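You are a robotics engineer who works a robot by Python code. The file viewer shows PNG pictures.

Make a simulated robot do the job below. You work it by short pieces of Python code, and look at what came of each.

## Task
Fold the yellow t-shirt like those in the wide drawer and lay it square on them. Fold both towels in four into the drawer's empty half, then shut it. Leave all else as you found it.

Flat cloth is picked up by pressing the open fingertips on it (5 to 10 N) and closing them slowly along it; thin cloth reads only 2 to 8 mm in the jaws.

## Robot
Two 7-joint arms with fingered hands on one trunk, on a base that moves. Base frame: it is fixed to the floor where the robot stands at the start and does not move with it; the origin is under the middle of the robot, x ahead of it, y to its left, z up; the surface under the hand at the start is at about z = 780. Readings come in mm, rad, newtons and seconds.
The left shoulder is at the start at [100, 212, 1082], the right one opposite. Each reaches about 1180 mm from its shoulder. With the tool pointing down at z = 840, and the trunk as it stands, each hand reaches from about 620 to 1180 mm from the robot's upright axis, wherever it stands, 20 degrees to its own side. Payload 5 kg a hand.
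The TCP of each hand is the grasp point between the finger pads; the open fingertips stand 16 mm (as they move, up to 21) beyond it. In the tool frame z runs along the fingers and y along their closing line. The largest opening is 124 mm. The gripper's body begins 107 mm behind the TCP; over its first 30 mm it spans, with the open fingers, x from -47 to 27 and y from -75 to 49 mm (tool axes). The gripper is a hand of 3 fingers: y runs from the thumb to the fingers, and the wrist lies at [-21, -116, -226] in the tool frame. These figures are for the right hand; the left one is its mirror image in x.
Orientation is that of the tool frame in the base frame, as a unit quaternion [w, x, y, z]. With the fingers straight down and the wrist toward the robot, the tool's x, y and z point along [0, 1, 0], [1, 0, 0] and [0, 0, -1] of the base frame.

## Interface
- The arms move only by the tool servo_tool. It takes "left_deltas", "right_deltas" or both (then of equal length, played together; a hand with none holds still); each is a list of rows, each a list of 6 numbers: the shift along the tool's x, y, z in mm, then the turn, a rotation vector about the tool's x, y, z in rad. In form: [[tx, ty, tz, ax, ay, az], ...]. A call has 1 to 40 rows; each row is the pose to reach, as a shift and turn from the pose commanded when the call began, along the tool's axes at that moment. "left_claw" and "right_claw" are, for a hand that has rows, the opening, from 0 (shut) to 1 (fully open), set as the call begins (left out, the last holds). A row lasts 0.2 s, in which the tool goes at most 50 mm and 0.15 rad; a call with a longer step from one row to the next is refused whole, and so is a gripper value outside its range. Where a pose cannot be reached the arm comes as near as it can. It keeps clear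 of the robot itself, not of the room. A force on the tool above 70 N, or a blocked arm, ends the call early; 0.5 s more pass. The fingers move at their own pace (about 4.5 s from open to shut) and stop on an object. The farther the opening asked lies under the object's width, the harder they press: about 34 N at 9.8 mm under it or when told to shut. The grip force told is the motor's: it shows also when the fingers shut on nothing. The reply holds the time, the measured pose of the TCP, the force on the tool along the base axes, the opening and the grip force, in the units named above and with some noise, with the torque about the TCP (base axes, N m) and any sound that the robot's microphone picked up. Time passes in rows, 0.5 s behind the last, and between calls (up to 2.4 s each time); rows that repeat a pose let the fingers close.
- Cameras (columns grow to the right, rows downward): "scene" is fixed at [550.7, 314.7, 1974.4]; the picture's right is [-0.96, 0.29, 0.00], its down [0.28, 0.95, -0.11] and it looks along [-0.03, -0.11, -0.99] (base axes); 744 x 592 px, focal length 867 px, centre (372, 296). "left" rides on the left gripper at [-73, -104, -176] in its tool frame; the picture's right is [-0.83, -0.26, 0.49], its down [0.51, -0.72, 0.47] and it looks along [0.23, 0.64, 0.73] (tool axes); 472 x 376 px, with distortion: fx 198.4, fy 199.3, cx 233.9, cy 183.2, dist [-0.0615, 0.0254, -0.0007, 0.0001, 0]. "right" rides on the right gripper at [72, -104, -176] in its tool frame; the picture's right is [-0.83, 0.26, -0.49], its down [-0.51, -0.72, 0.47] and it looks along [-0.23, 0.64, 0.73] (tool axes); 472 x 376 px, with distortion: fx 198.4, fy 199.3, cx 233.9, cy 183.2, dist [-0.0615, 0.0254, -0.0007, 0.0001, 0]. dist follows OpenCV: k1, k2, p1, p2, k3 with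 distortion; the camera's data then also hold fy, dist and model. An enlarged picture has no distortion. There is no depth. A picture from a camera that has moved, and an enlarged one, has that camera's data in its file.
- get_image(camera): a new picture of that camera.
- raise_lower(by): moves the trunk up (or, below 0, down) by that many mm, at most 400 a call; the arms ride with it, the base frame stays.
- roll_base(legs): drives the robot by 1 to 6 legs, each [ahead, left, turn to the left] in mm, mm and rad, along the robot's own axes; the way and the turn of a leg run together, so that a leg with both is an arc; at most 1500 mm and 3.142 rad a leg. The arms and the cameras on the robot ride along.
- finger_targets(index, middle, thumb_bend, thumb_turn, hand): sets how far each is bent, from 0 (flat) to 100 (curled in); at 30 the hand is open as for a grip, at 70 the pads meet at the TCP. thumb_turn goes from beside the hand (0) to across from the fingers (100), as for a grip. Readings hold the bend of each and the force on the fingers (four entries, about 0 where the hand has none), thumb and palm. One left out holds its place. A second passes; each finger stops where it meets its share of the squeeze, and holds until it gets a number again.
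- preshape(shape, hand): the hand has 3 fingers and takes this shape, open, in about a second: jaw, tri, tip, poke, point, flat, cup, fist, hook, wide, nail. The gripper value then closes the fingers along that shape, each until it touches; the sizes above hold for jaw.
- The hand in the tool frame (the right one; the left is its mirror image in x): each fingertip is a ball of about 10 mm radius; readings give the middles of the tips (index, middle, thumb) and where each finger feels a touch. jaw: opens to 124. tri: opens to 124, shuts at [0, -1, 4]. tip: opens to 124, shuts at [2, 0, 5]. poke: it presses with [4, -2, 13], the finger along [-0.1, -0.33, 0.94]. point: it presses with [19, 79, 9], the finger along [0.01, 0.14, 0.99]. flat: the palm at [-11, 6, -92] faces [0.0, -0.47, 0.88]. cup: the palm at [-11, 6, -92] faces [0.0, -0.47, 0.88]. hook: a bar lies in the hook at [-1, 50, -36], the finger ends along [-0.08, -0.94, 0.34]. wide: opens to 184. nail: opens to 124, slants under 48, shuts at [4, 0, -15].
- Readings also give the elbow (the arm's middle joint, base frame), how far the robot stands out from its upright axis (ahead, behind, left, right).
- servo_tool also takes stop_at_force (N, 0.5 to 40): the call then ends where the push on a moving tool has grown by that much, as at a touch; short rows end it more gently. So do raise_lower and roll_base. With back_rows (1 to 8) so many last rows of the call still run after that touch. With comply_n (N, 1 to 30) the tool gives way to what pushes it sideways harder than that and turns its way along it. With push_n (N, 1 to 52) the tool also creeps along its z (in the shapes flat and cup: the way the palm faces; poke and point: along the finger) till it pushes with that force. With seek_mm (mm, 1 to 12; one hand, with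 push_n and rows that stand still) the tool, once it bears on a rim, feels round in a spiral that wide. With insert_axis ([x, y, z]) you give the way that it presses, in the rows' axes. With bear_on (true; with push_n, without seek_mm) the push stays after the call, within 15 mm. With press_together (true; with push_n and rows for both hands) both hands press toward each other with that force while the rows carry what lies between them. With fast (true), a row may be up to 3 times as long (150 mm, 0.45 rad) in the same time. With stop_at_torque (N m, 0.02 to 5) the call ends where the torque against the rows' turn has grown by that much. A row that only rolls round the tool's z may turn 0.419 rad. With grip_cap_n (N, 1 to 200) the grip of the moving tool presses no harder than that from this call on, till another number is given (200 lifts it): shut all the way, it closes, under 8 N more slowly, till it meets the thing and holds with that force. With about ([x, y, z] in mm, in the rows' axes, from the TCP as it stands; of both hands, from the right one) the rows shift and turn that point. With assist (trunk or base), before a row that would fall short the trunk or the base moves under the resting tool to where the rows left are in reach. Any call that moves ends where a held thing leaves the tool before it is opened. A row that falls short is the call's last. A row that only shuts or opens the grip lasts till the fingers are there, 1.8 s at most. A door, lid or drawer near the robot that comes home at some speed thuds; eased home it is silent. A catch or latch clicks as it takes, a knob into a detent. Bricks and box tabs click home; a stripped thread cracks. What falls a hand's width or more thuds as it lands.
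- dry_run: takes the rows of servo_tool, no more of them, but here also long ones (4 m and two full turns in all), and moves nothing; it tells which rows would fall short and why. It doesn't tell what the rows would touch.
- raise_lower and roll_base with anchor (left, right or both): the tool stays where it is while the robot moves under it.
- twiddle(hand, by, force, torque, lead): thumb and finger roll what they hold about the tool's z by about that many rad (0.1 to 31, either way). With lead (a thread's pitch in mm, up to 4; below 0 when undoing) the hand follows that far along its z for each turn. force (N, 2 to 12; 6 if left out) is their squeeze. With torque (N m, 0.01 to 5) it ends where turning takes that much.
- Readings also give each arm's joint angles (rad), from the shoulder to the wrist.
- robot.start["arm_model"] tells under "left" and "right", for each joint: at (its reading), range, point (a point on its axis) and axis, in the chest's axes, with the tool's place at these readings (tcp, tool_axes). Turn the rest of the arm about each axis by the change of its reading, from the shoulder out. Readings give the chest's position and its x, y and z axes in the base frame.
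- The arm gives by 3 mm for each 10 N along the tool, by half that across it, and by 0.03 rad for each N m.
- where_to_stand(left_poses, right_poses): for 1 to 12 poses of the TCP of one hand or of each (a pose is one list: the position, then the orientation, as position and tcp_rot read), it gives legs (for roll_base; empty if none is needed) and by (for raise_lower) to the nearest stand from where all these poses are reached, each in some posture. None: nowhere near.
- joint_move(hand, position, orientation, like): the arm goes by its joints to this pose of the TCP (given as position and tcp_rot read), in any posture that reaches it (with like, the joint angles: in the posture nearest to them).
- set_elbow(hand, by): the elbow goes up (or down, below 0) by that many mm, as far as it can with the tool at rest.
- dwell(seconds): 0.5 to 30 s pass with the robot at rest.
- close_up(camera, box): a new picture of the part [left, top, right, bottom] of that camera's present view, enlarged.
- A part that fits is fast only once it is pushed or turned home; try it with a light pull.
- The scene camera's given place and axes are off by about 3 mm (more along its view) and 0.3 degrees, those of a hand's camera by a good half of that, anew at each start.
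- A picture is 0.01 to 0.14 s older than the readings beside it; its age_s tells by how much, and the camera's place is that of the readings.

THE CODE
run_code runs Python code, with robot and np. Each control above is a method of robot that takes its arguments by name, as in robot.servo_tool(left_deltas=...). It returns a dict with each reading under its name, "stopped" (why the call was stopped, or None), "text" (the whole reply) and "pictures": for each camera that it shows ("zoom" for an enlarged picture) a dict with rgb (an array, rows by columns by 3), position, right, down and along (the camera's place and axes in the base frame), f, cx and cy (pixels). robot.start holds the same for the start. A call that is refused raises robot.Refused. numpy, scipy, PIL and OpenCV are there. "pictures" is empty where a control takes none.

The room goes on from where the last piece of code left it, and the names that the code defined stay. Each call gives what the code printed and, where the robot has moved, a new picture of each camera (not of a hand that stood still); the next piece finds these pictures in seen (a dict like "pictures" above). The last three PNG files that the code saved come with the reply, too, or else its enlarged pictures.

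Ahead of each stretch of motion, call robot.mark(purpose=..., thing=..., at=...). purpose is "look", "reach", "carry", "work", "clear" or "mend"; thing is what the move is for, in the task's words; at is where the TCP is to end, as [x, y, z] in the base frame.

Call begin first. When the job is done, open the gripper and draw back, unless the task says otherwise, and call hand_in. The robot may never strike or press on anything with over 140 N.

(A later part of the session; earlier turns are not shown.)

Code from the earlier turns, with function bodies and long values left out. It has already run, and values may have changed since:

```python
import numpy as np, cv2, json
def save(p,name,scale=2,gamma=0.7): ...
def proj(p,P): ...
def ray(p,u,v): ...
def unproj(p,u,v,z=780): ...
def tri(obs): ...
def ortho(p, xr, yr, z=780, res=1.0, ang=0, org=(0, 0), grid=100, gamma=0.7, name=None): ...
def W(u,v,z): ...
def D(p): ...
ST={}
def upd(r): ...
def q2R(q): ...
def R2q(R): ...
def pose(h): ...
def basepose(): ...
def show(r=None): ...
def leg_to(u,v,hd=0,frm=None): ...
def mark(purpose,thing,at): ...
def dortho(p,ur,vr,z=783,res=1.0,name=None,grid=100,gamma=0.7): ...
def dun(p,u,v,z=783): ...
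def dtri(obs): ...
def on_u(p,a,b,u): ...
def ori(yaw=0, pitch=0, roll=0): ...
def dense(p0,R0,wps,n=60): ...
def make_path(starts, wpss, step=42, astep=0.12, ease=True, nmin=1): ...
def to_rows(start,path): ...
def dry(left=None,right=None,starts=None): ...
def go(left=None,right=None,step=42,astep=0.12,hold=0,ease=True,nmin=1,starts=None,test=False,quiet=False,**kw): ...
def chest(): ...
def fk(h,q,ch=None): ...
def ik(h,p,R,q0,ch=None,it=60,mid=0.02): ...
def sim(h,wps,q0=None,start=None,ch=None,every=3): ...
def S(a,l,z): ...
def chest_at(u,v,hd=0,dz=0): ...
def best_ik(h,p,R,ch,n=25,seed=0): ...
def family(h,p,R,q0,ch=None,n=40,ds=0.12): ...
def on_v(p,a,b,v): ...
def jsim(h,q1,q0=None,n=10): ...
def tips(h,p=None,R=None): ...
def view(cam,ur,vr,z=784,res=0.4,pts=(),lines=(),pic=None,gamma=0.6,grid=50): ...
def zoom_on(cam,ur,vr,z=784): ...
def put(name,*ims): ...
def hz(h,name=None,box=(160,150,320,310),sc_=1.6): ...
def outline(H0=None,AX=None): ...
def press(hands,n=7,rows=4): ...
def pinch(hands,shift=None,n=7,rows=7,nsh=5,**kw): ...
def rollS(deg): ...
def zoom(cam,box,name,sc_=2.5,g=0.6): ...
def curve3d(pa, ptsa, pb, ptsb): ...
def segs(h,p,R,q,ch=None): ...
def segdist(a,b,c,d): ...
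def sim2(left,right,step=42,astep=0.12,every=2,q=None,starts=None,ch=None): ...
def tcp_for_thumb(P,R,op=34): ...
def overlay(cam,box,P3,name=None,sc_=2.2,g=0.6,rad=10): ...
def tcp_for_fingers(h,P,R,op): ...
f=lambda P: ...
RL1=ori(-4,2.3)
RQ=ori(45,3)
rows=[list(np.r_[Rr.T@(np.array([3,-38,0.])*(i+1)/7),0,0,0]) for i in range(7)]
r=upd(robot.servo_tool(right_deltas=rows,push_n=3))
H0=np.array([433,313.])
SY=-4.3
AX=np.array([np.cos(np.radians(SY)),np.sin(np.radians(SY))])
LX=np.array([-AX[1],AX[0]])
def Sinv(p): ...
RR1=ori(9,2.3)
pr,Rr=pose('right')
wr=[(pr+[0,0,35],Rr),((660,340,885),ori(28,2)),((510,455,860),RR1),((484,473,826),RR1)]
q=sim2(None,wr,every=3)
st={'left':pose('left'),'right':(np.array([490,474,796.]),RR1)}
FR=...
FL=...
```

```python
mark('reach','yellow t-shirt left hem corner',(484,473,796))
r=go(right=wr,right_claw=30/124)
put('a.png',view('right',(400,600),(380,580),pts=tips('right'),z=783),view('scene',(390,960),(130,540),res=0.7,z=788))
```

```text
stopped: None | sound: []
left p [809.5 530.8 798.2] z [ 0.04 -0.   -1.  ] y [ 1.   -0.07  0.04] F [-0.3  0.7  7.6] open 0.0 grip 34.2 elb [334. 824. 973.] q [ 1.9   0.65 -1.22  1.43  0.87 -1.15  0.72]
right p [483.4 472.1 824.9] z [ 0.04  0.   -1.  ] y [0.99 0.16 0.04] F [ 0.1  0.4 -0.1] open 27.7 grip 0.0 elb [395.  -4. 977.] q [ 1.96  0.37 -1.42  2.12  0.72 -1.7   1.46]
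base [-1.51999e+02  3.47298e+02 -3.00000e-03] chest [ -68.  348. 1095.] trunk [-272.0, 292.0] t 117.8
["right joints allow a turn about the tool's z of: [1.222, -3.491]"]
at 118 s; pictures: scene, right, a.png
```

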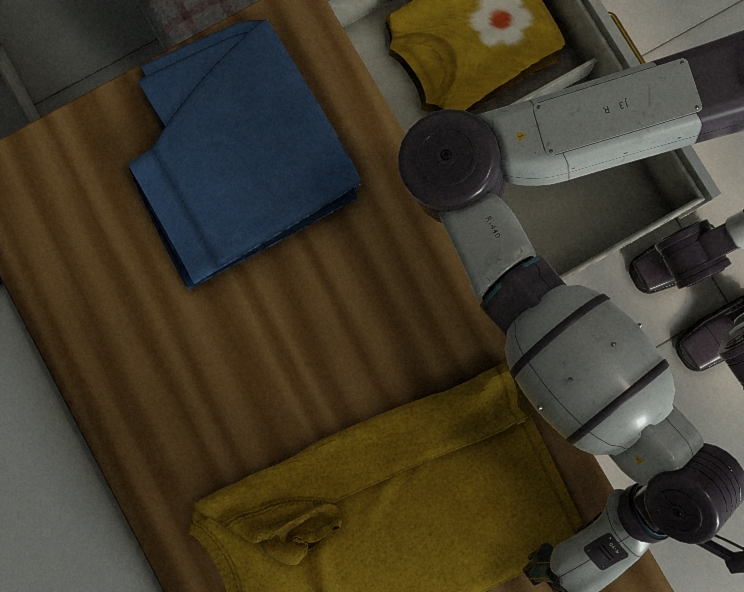

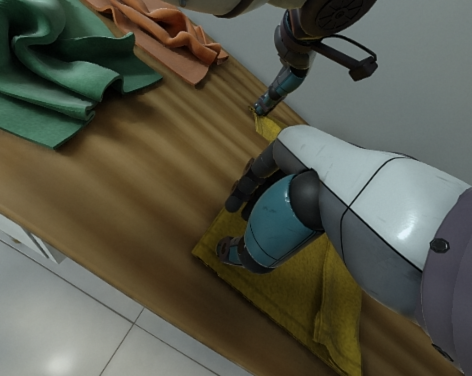

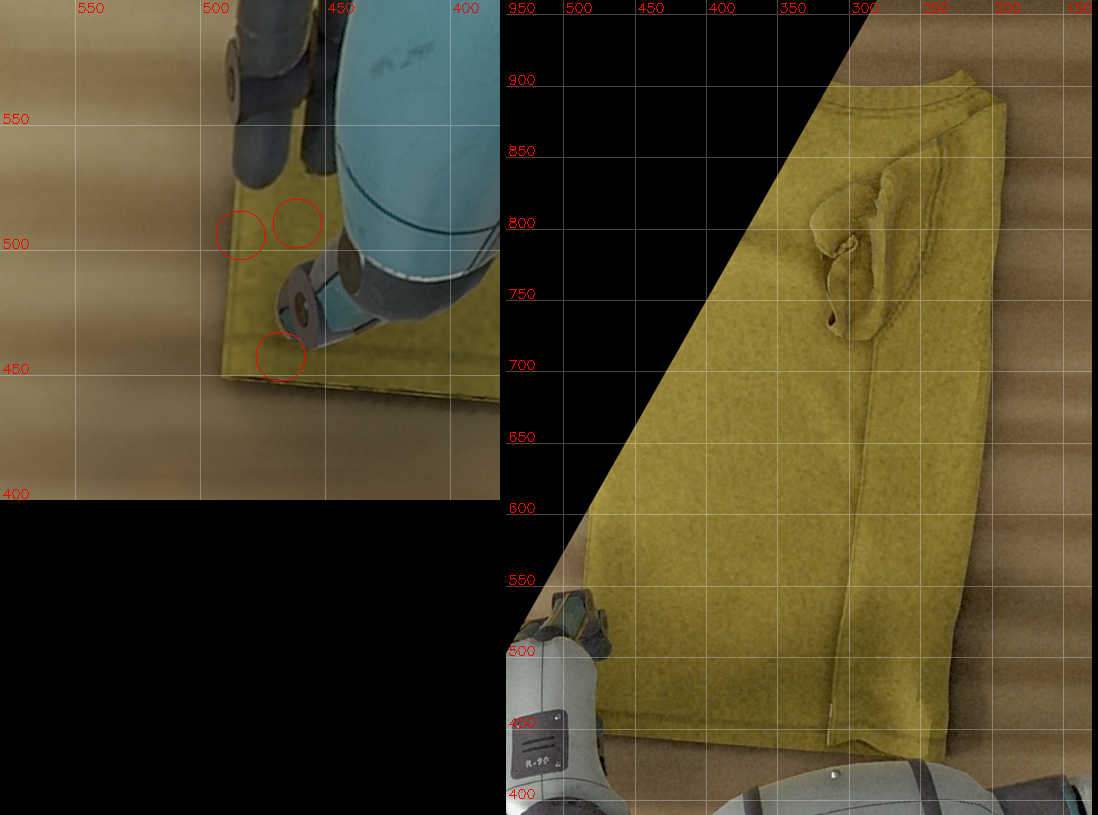

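```python
r=go(right=[((484,470,800),RR1)],step=12,quiet=True)
press(['right']); r=pinch(['right'],{'right':6}); print(pose('right')[0],ST['right_opening'],ST['right_finger_force'])
mark('work','yellow t-shirt left side fold',S(368,-24,824))
FR=[(S(43,157,810),rollS(8)@RR1),(S(40,136,824),rollS(24)@RR1),(S(38,104,828),rollS(40)@RR1),(S(37,73,823),rollS(54)@RR1)]
FL=[(S(361,238,822),rollS(5)@RL1),(S(365,185,858),rollS(18)@RL1),(S(368,105,870),rollS(30)@RL1),(S(368,22,850),rollS(42)@RL1)]
r=go(left=FL,right=FR,step=20,astep=0.09)
fl=[(S(-20,-88,0),S(520,-88,0)),(S(-20,103,0),S(520,103,0))]
put('a.png',view('scene',(390,960),(130,540),res=0.6,lines=fl,z=788),view('right',(390,960),(130,540),res=0.6,lines=fl,z=788))
put('b.png',hz('left',box=(120,100,400,330)),hz('right',box=(60,100,340,330)))
```

```text
[490.50351643 471.09211453 796.        ] 0.0 33.3
stopped: None | sound: []
left p [801.5 307.4 845.9] z [ 0.09  0.66 -0.74] y [ 0.99 -0.1   0.03] F [0.1 0.1 0.1] open 0.7 grip 2.5 elb [ 426.  557. 1037.] q [ 2.1   0.07 -1.54  1.14  0.52 -1.66  0.7 ]
right p [475.1 382.8 820.4] z [ 0.1   0.81 -0.58] y [0.98 0.03 0.21] F [0.5 0.4 0.2] open 0.0 grip 34.0 elb [ 178. -224.  865.] q [ 1.39  0.92 -1.12  2.32  0.31 -0.68  1.8 ]
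base [-1.51999e+02  3.47298e+02 -3.00000e-03] chest [ -67.  348. 1096.] trunk [-272.0, 292.0] t 126.5
["left joints allow a turn about the tool's z of: [1.571, -1.222]", "right joints allow a turn about the tool's z of: [1.396, -2.793]"]
at 127 s; pictures: scene, right, left, a.png, b.png
```

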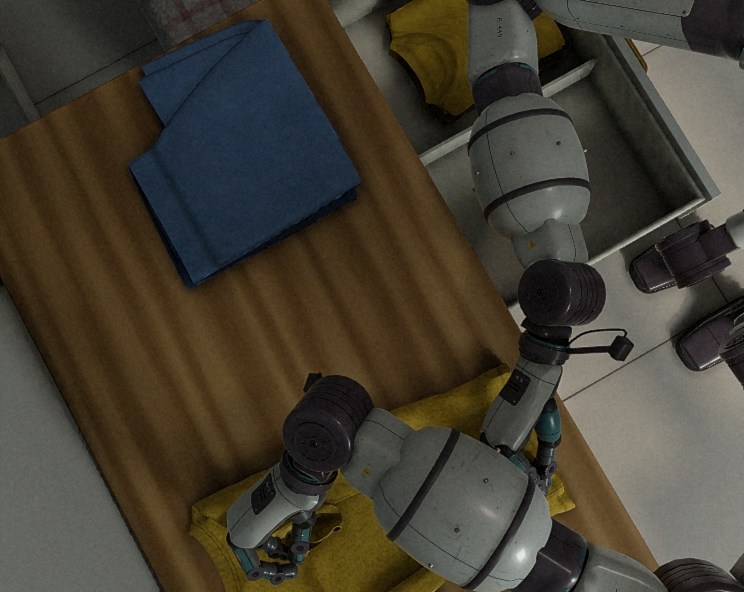

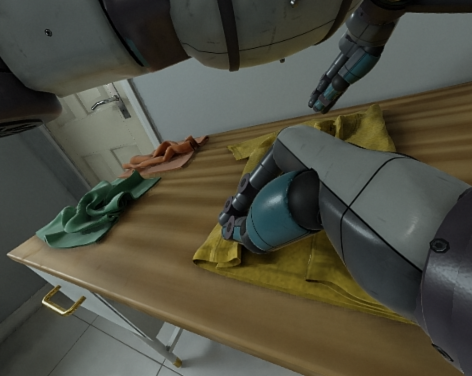

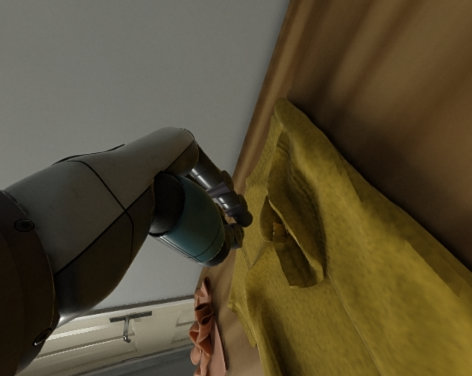

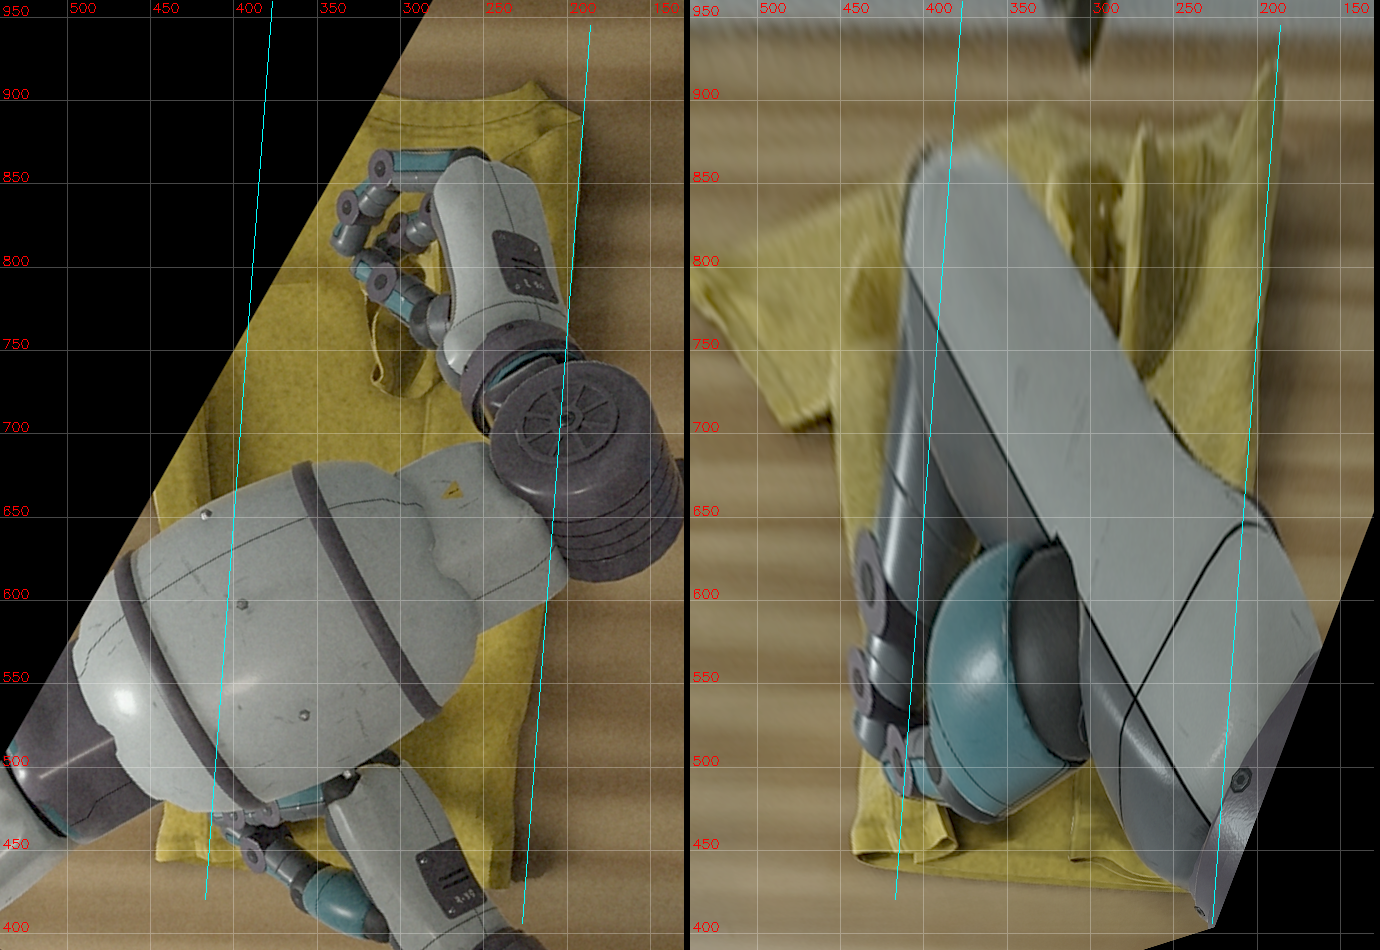

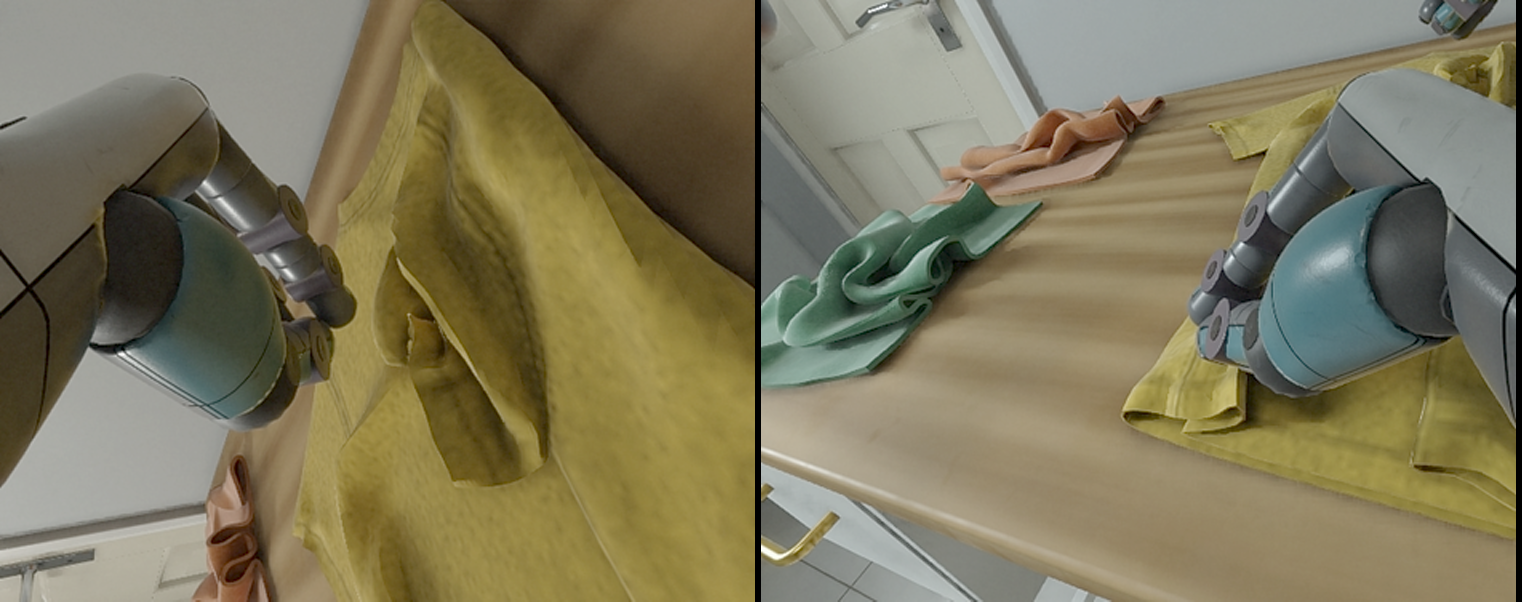

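```python
print(r['text'])
ZA=zoom('right',[200,90,400,200],'a.png',3)
ZB=zoom('right',[170,200,290,290],'b.png',2.5)
```

```text
clock: 126.5
left_position: [712.0, 479.5, 845.9]
left_tcp_rot: [-0.258, 0.612, 0.706, 0.248]
left_force: [0.1, 0.1, 0.1]
left_torque: [-0.03, 0.03, -0.04]
left_opening: 0.7
left_finger_force: 2.5
left_shape: jaw
left_bend: [70.0, 71.0, 67.0, 100.0]
left_finger forces: [0.0, 0.1, 0.0, 0.0, 0.0, 0.0]
left_fingertips: [[-10.6, 6.2, 6.0], [16.5, 5.0, 5.4], [2.7, -7.3, 0.1]]
left_joint angles: [2.103, 0.068, -1.543, 1.145, 0.515, -1.655, 0.705]
left_elbow: [289.8, 637.9, 1037.0]
right_position: [377.0, 479.7, 820.4]
right_tcp_rot: [-0.296, 0.506, 0.732, 0.347]
right_force: [0.4, 0.5, 0.2]
right_torque: [-0.06, 0.05, -0.03]
right_opening: 0.0
right_finger_force: 34.0
right_shape: jaw
right_bend: [70.0, 71.0, 70.0, 100.0]
right_finger forces: [0.0, 0.0, 0.1, 0.1, 0.0, 0.1]
right_fingertips: [[10.2, 4.5, 5.6], [-14.8, 1.8, 4.7], [1.4, -6.2, 4.4]]
right_joint angles: [1.391, 0.916, -1.121, 2.323, 0.311, -0.681, 1.803]
right_elbow: [224.0, -178.1, 865.1]
left joints allow a turn about the tool's z of: [1.571, -1.222]
right joints allow a turn about the tool's z of: [1.396, -2.793]
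trunk travel left (down, up): [-272.0, 292.0]
robot x, y, heading: [-226.1, 304.3, 0.223]
stands out: [1000.0, 300.0, 290.0, 660.0]
chest position: [-143.5, 324.1, 1096.1]
chest axes: [[0.7857, 0.1815, -0.5914], [-0.2251, 0.9743, 0.0], [0.5763, 0.1331, 0.8063]]
at 127 s; pictures: a.png, b.png
```

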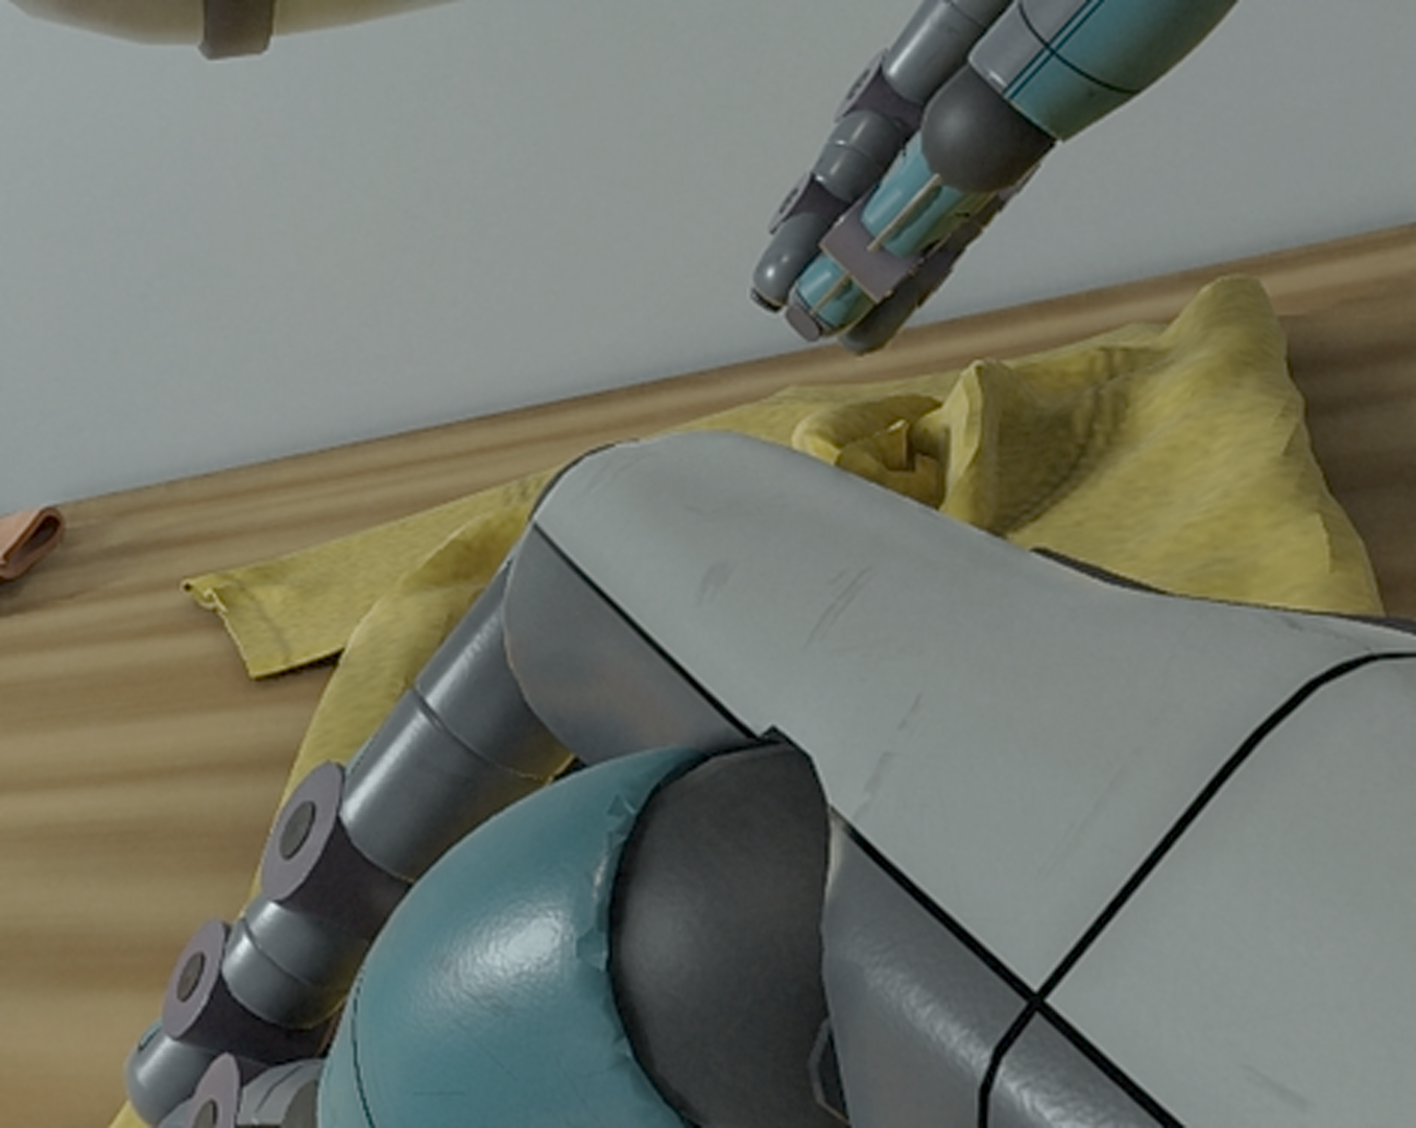

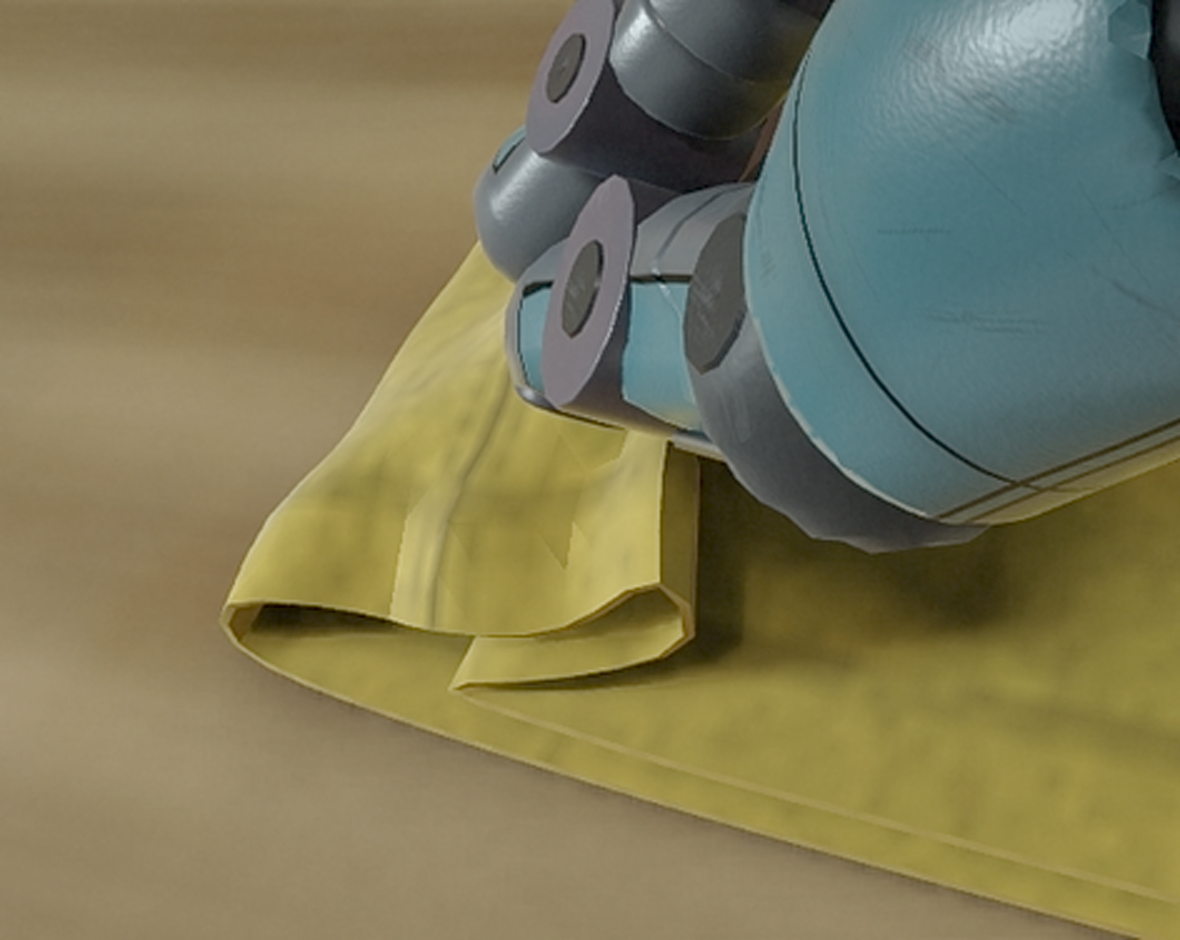

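```python
mark('mend','yellow t-shirt left sleeve',(785,505,799))
RL2=ori(8,2.3)
wl=[((797,400,872),rollS(22)@ori(0,2.3)),((788,495,858),RL2),((785,505,832),RL2)]
sim2(wl,None,every=4)
r=go(left=wl,left_claw=44/124,step=30,nmin=10)
put('a.png',view('left',(660,930),(340,610),pts=tips('left'),z=786),hz('left',box=(160,100,400,330)))
```

```text
0 gap 63  l err0 j6:0.36 elb[ 426  582 1035] r err0 j4:0.19 elb[ 177 -223  862]
4 gap 150  l err0 j6:0.47 elb[ 391  729 1007] r err0 j4:0.19 elb[ 170 -218  847]
8 gap 189  l err0 j6:0.61 elb[342 806 963] r err0 j4:0.19 elb[ 163 -212  834]
stopped: None | sound: []
left p [785.5 505.  832.7] z [ 0.04  0.01 -1.  ] y [0.99 0.14 0.04] F [0.2 0.1 0.1] open 46.1 grip 0.0 elb [344. 812. 980.] q [ 1.92  0.62 -1.2   1.53  0.76 -1.37  0.99]
right p [475.2 382.8 820.5] z [ 0.1   0.81 -0.58] y [0.98 0.03 0.21] F [0.5 0.6 0.3] open 0.0 grip 34.4 elb [ 179. -224.  864.] q [ 1.4   0.92 -1.12  2.33  0.31 -0.68  1.8 ]
base [-1.51999e+02  3.47298e+02 -3.00000e-03] chest [ -67.  348. 1094.] trunk [-272.0, 292.0] t 129.0
["left joints allow a turn about the tool's z of: [2.443, -2.269]"]
at 129 s; pictures: scene, left, a.png
```

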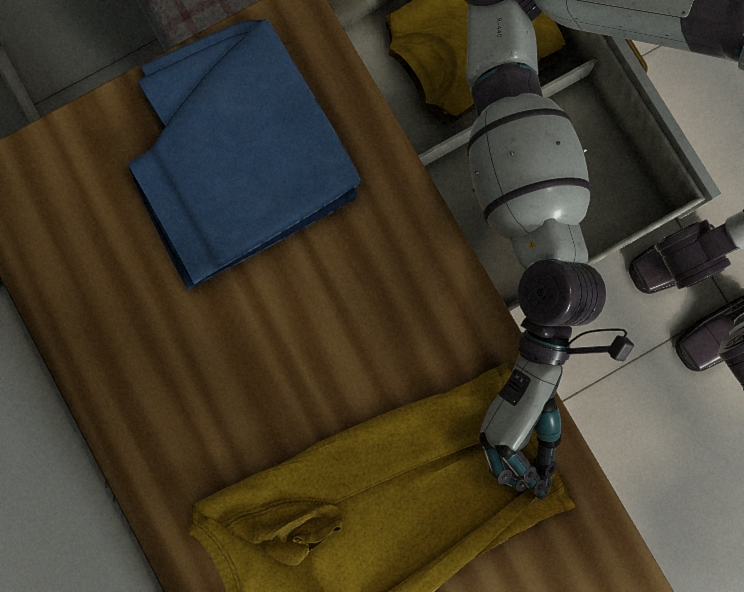

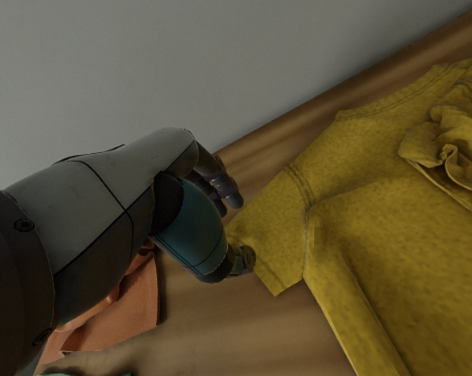

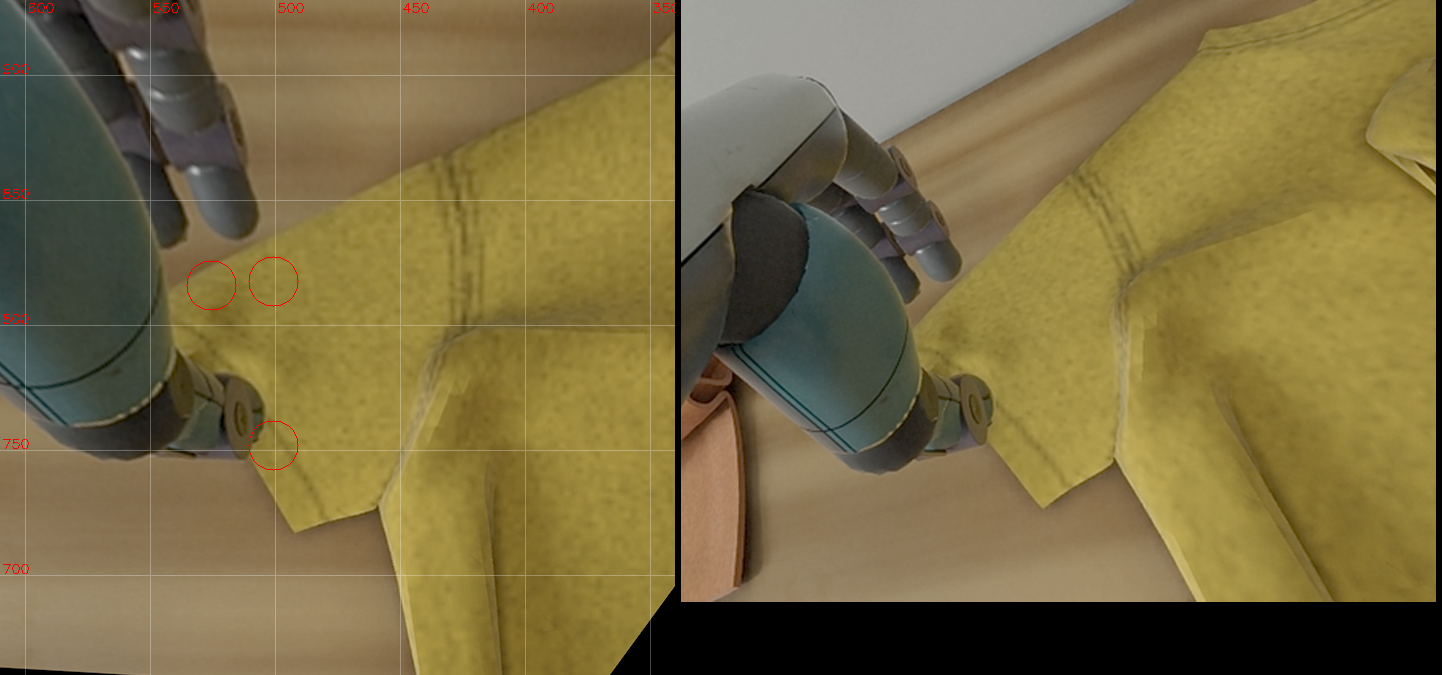

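```python
r=go(left=[((788,507,802),RL2)],step=12,quiet=True)
press(['left'],n=9); r=pinch(['left'],n=9,rows=10); print(ST['left_opening'],ST['left_finger_force'],ST['left_fingertips'],pose('left')[0],ST['left_force'])
a1=hz('left')
print(Sinv(pose('left')[0]))
mark('work','yellow t-shirt left side fold',S(360,-10,824))
r=go(left=[(S(342,215,815),RL2),(S(346,190,842),rollS(10)@RL2)],step=12)
put('a.png',a1,hz('left'))
ZA=zoom('right',[200,60,400,200],'b.png',2.5)
```

```text
2.7 33.8 [[-11.0, 8.7, 3.6], [16.1, 6.5, 3.5], [1.1, -6.3, 0.4]] [787.7790299  505.31606946 796.9       ] [-0.1, -2.3, 9.0]
[339.4 218.4 796.9]
stopped: None | sound: []
left p [792.5 478.7 835.5] z [ 0.05  0.18 -0.98] y [0.99 0.13 0.07] F [ 0.1  0.1 -0.2] open 0.0 grip 34.1 elb [370. 770. 991.] q [ 1.96  0.52 -1.27  1.49  0.65 -1.48  0.97]
right p [474.8 383.  820.4] z [ 0.1   0.81 -0.58] y [0.98 0.03 0.21] F [0.4 0.2 0.1] open 0.0 grip 34.1 elb [ 178. -224.  865.] q [ 1.39  0.92 -1.12  2.33  0.31 -0.68  1.8 ]
base [-1.51999e+02  3.47298e+02 -3.00000e-03] chest [ -67.  348. 1095.] trunk [-272.0, 292.0] t 135.9
["left joints allow a turn about the tool's z of: [2.269, -2.094]"]
at 136 s; pictures: scene, left, a.png, b.png
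```

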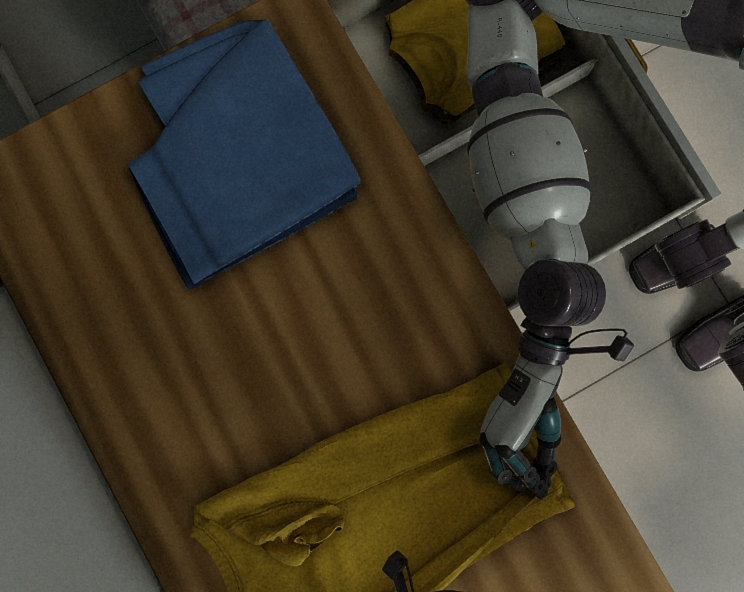

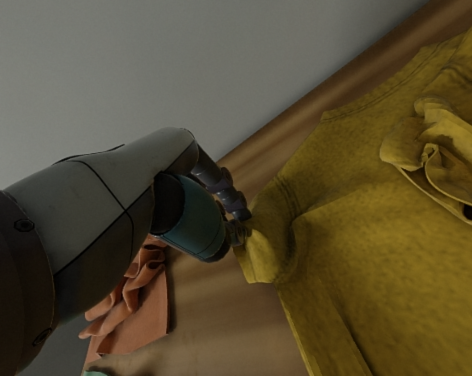

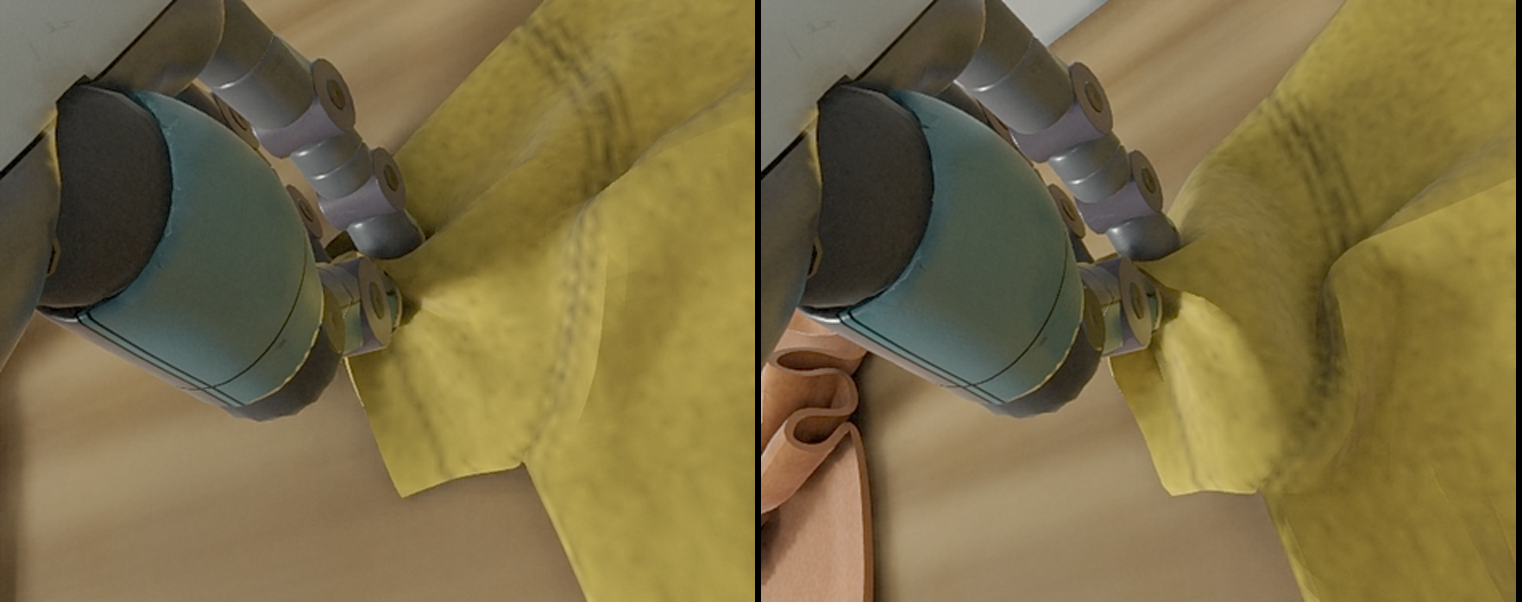

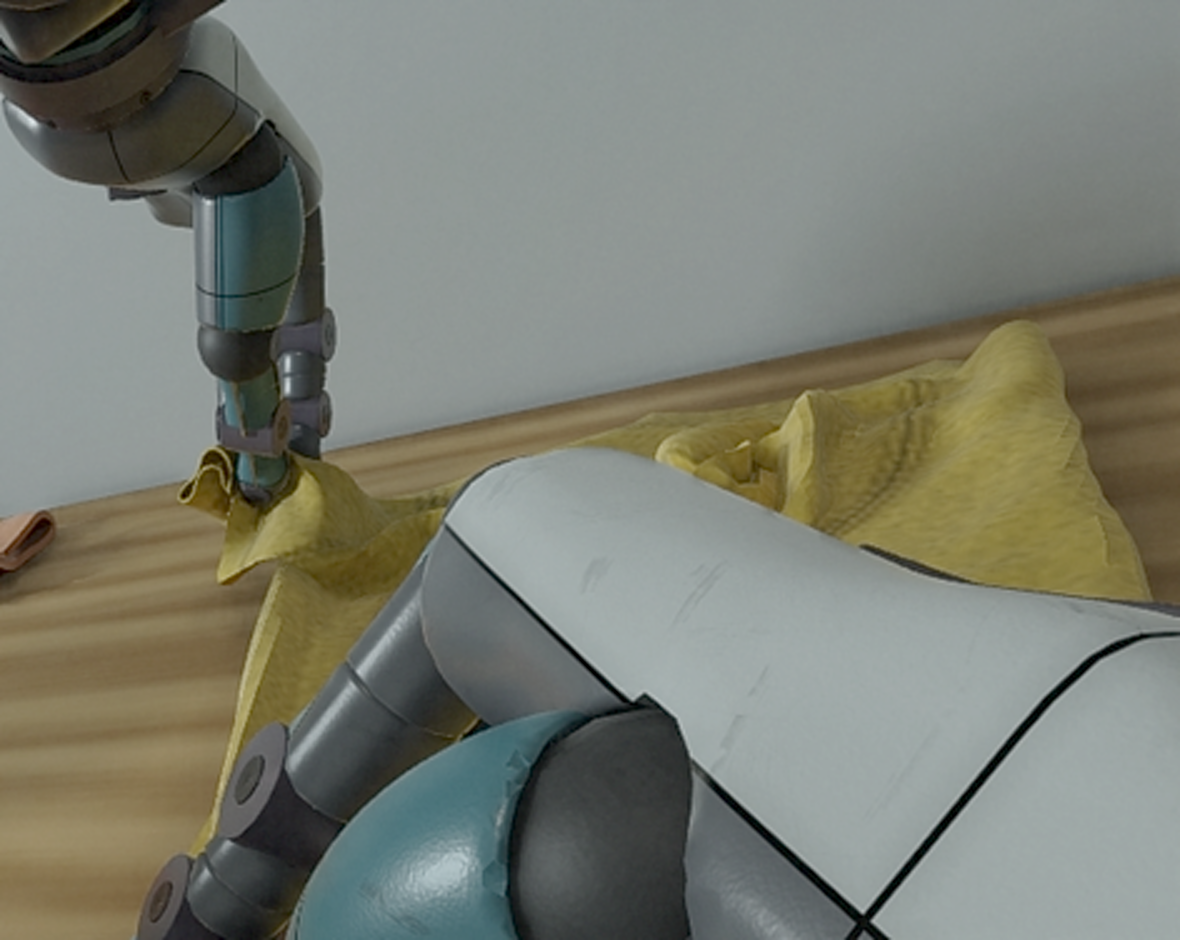

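```python
RL3=ori(2,2.3)
FL=[(S(358,150,872),rollS(32)@RL3),(S(364,95,882),rollS(50)@RL3),(S(366,25,862),rollS(60)@RL3),(S(366,-14,838),rollS(62)@RL3)]
FR=[(S(37,70,823),rollS(54)@RR1),(S(37,58,822),rollS(56)@RR1),(S(37,42,819),rollS(60)@RR1),(S(37,30,815),rollS(62)@RR1)]
sim2(FL,FR,step=22,astep=0.09); go(left=FL,right=FR,step=22,astep=0.09,test=True)
```

```text
0 gap 154  l err0 j6:0.50 elb[375 761 996] r err0 j4:0.19 elb[ 177 -223  861]
2 gap 137  l err0 j6:0.43 elb[ 392  729 1014] r err0 j4:0.19 elb[ 173 -221  855]
4 gap 118  l err0 j6:0.37 elb[ 406  693 1027] r err0 j4:0.19 elb[ 168 -220  850]
6 gap 93  l err0 j6:0.29 elb[ 418  646 1035] r err0 j4:0.19 elb[ 158 -222  843]
8 gap 67  l err0 j6:0.24 elb[ 425  591 1037] r err0 j4:0.19 elb[ 145 -227  839]
10 gap 42  l err0 j6:0.21 elb[ 425  538 1028] r err0 j4:0.20 elb[ 129 -231  833]
12 gap 17  l err0 j6:0.21 elb[ 418  487 1013] r err0 j4:0.21 elb[ 113 -236  829]
13 gap 6  l err0 j6:0.22 elb[ 412  464 1004] r err0 j4:0.21 elb[ 105 -238  827]
14 gap -1  l err0 j6:0.22 elb[409 454 999] r err0 j4:0.21 elb[ 101 -238  825]
15 rows: every row is in reach
left fingertips at the last pose, as now bent (base frame): [[725.0, 443.0, 827.0], [721.0, 456.0, 851.0], [709.0, 444.0, 838.0]]
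right fingertips at the last pose, as now bent (base frame): [[384.0, 447.0, 822.0], [390.0, 436.0, 800.0], [377.0, 440.0, 812.0]]
at 136 s; pictures: scene
```

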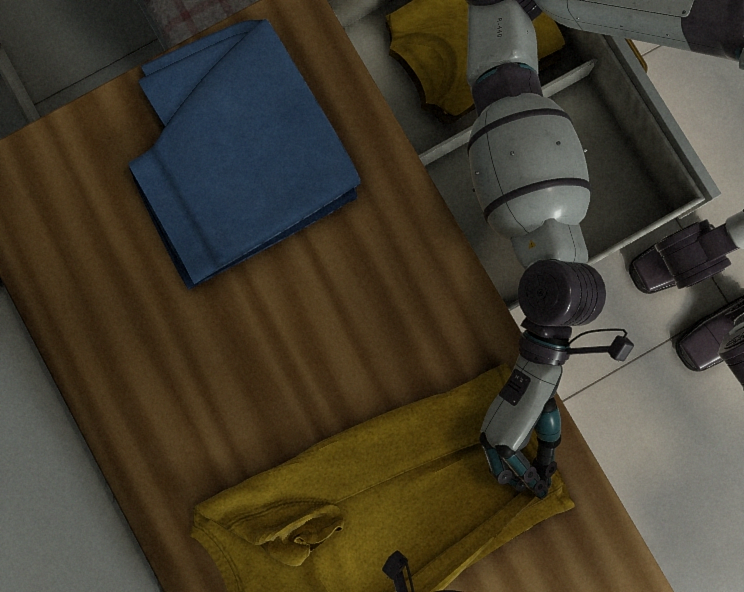

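```python
FL=[(S(358,150,872),rollS(32)@RL3),(S(364,95,880),rollS(48)@RL3),(S(366,28,860),rollS(56)@RL3)]
FR=[(S(37,68,823),rollS(54)@RR1),(S(37,54,821),rollS(57)@RR1),(S(37,36,816),rollS(61)@RR1)]
r=go(left=FL,right=FR,step=18,astep=0.08)
put('a.png',view('scene',(390,960),(130,540),res=0.6,lines=fl,z=788),view('right',(390,960),(130,540),res=0.6,lines=fl,z=788))
put('b.png',hz('left',box=(140,100,400,376)),hz('right',box=(120,60,400,330)))
```

```text
stopped: None | sound: []
left p [800.4 313.6 860.2] z [ 0.1   0.82 -0.56] y [ 0.99 -0.04  0.12] F [-0.5  0.2  0.1] open 0.0 grip 34.2 elb [ 425.  516. 1038.] q [ 2.11 -0.02 -1.64  1.06  0.38 -1.77  0.68]
right p [472.7 345.7 815.7] z [ 0.1   0.87 -0.47] y [0.98 0.   0.22] F [0.5 0.3 0.2] open 0.0 grip 33.9 elb [ 129. -251.  865.] q [ 1.25  1.   -1.03  2.3   0.23 -0.47  1.9 ]
base [-1.51977e+02  3.47395e+02 -3.00000e-03] chest [ -67.  348. 1095.] trunk [-272.0, 292.0] t 139.4
["left joints allow a turn about the tool's z of: [1.571, -1.047]", "right joints allow a turn about the tool's z of: [1.571, -2.967]"]
at 140 s; pictures: scene, right, left, a.png, b.png
```

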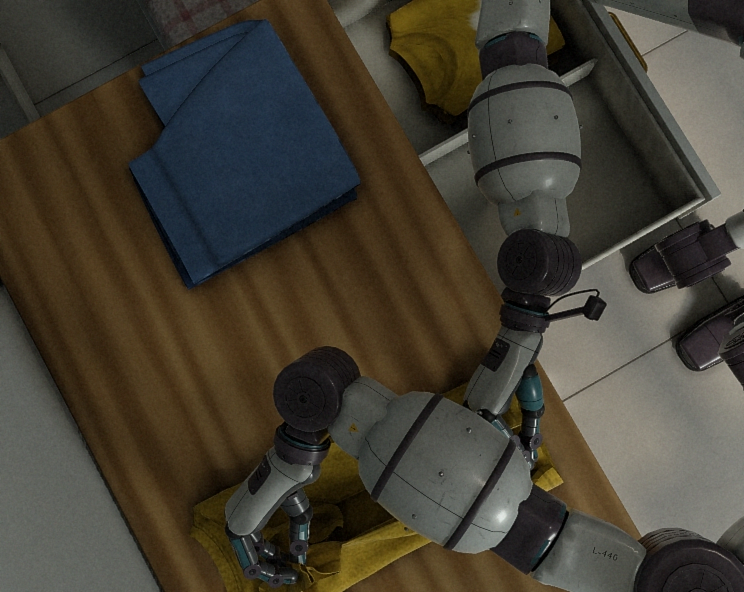

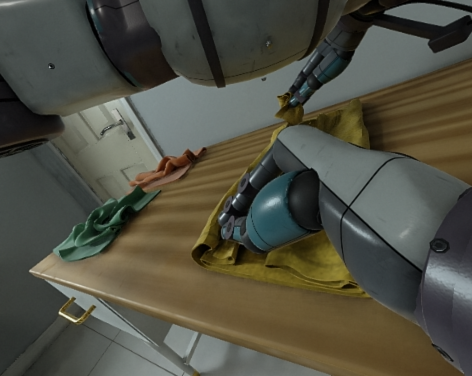

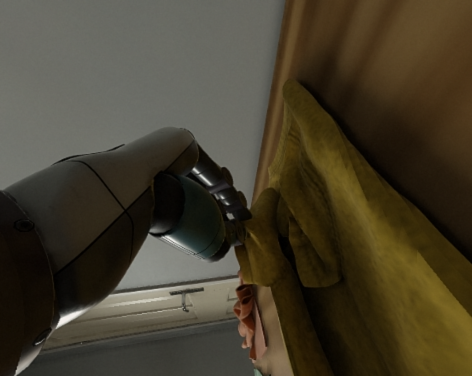

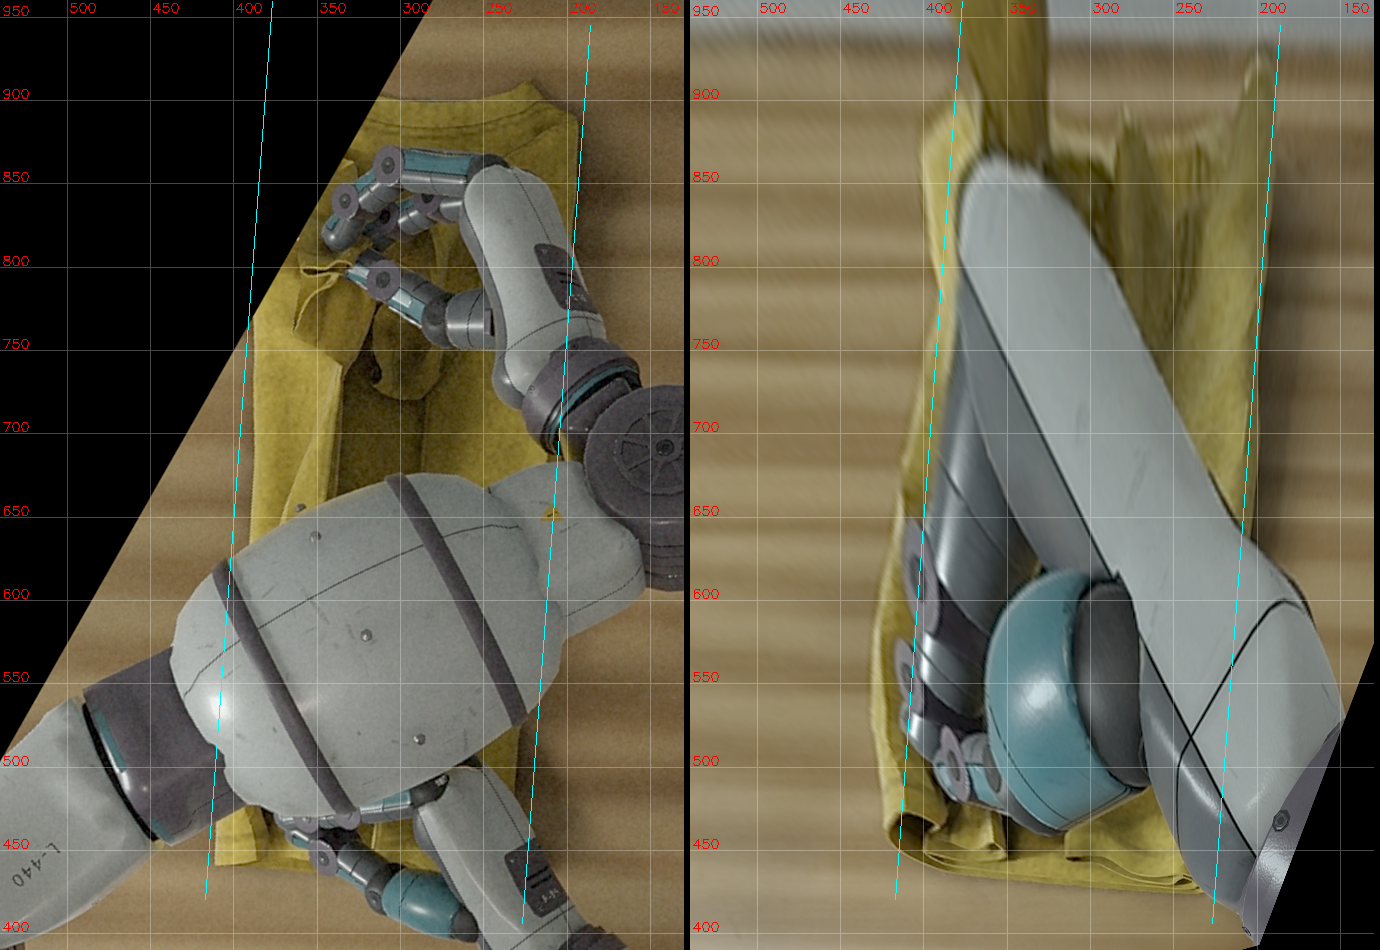

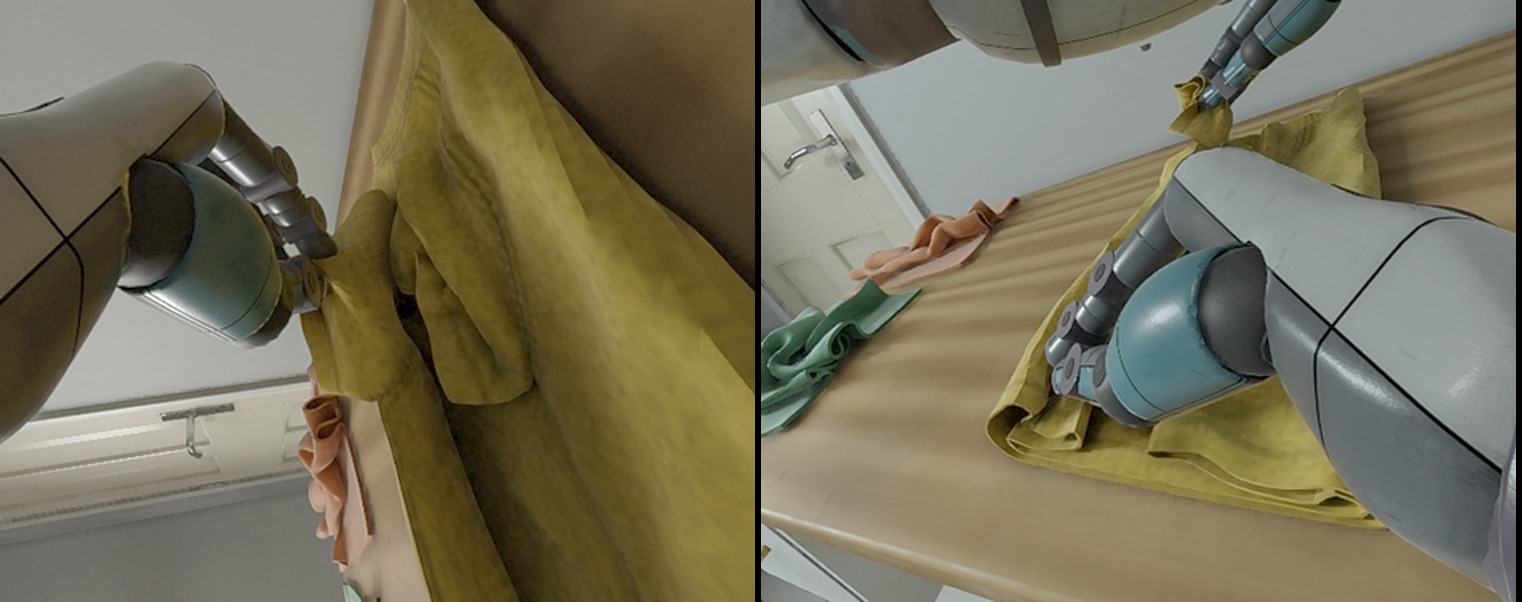

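```python
ZA=zoom('right',[185,215,375,310],'a.png',3.2)
ZB=zoom('scene',[270,500,450,592],'b.png',1.8)
```

```text
at 140 s; pictures: a.png, b.png
```

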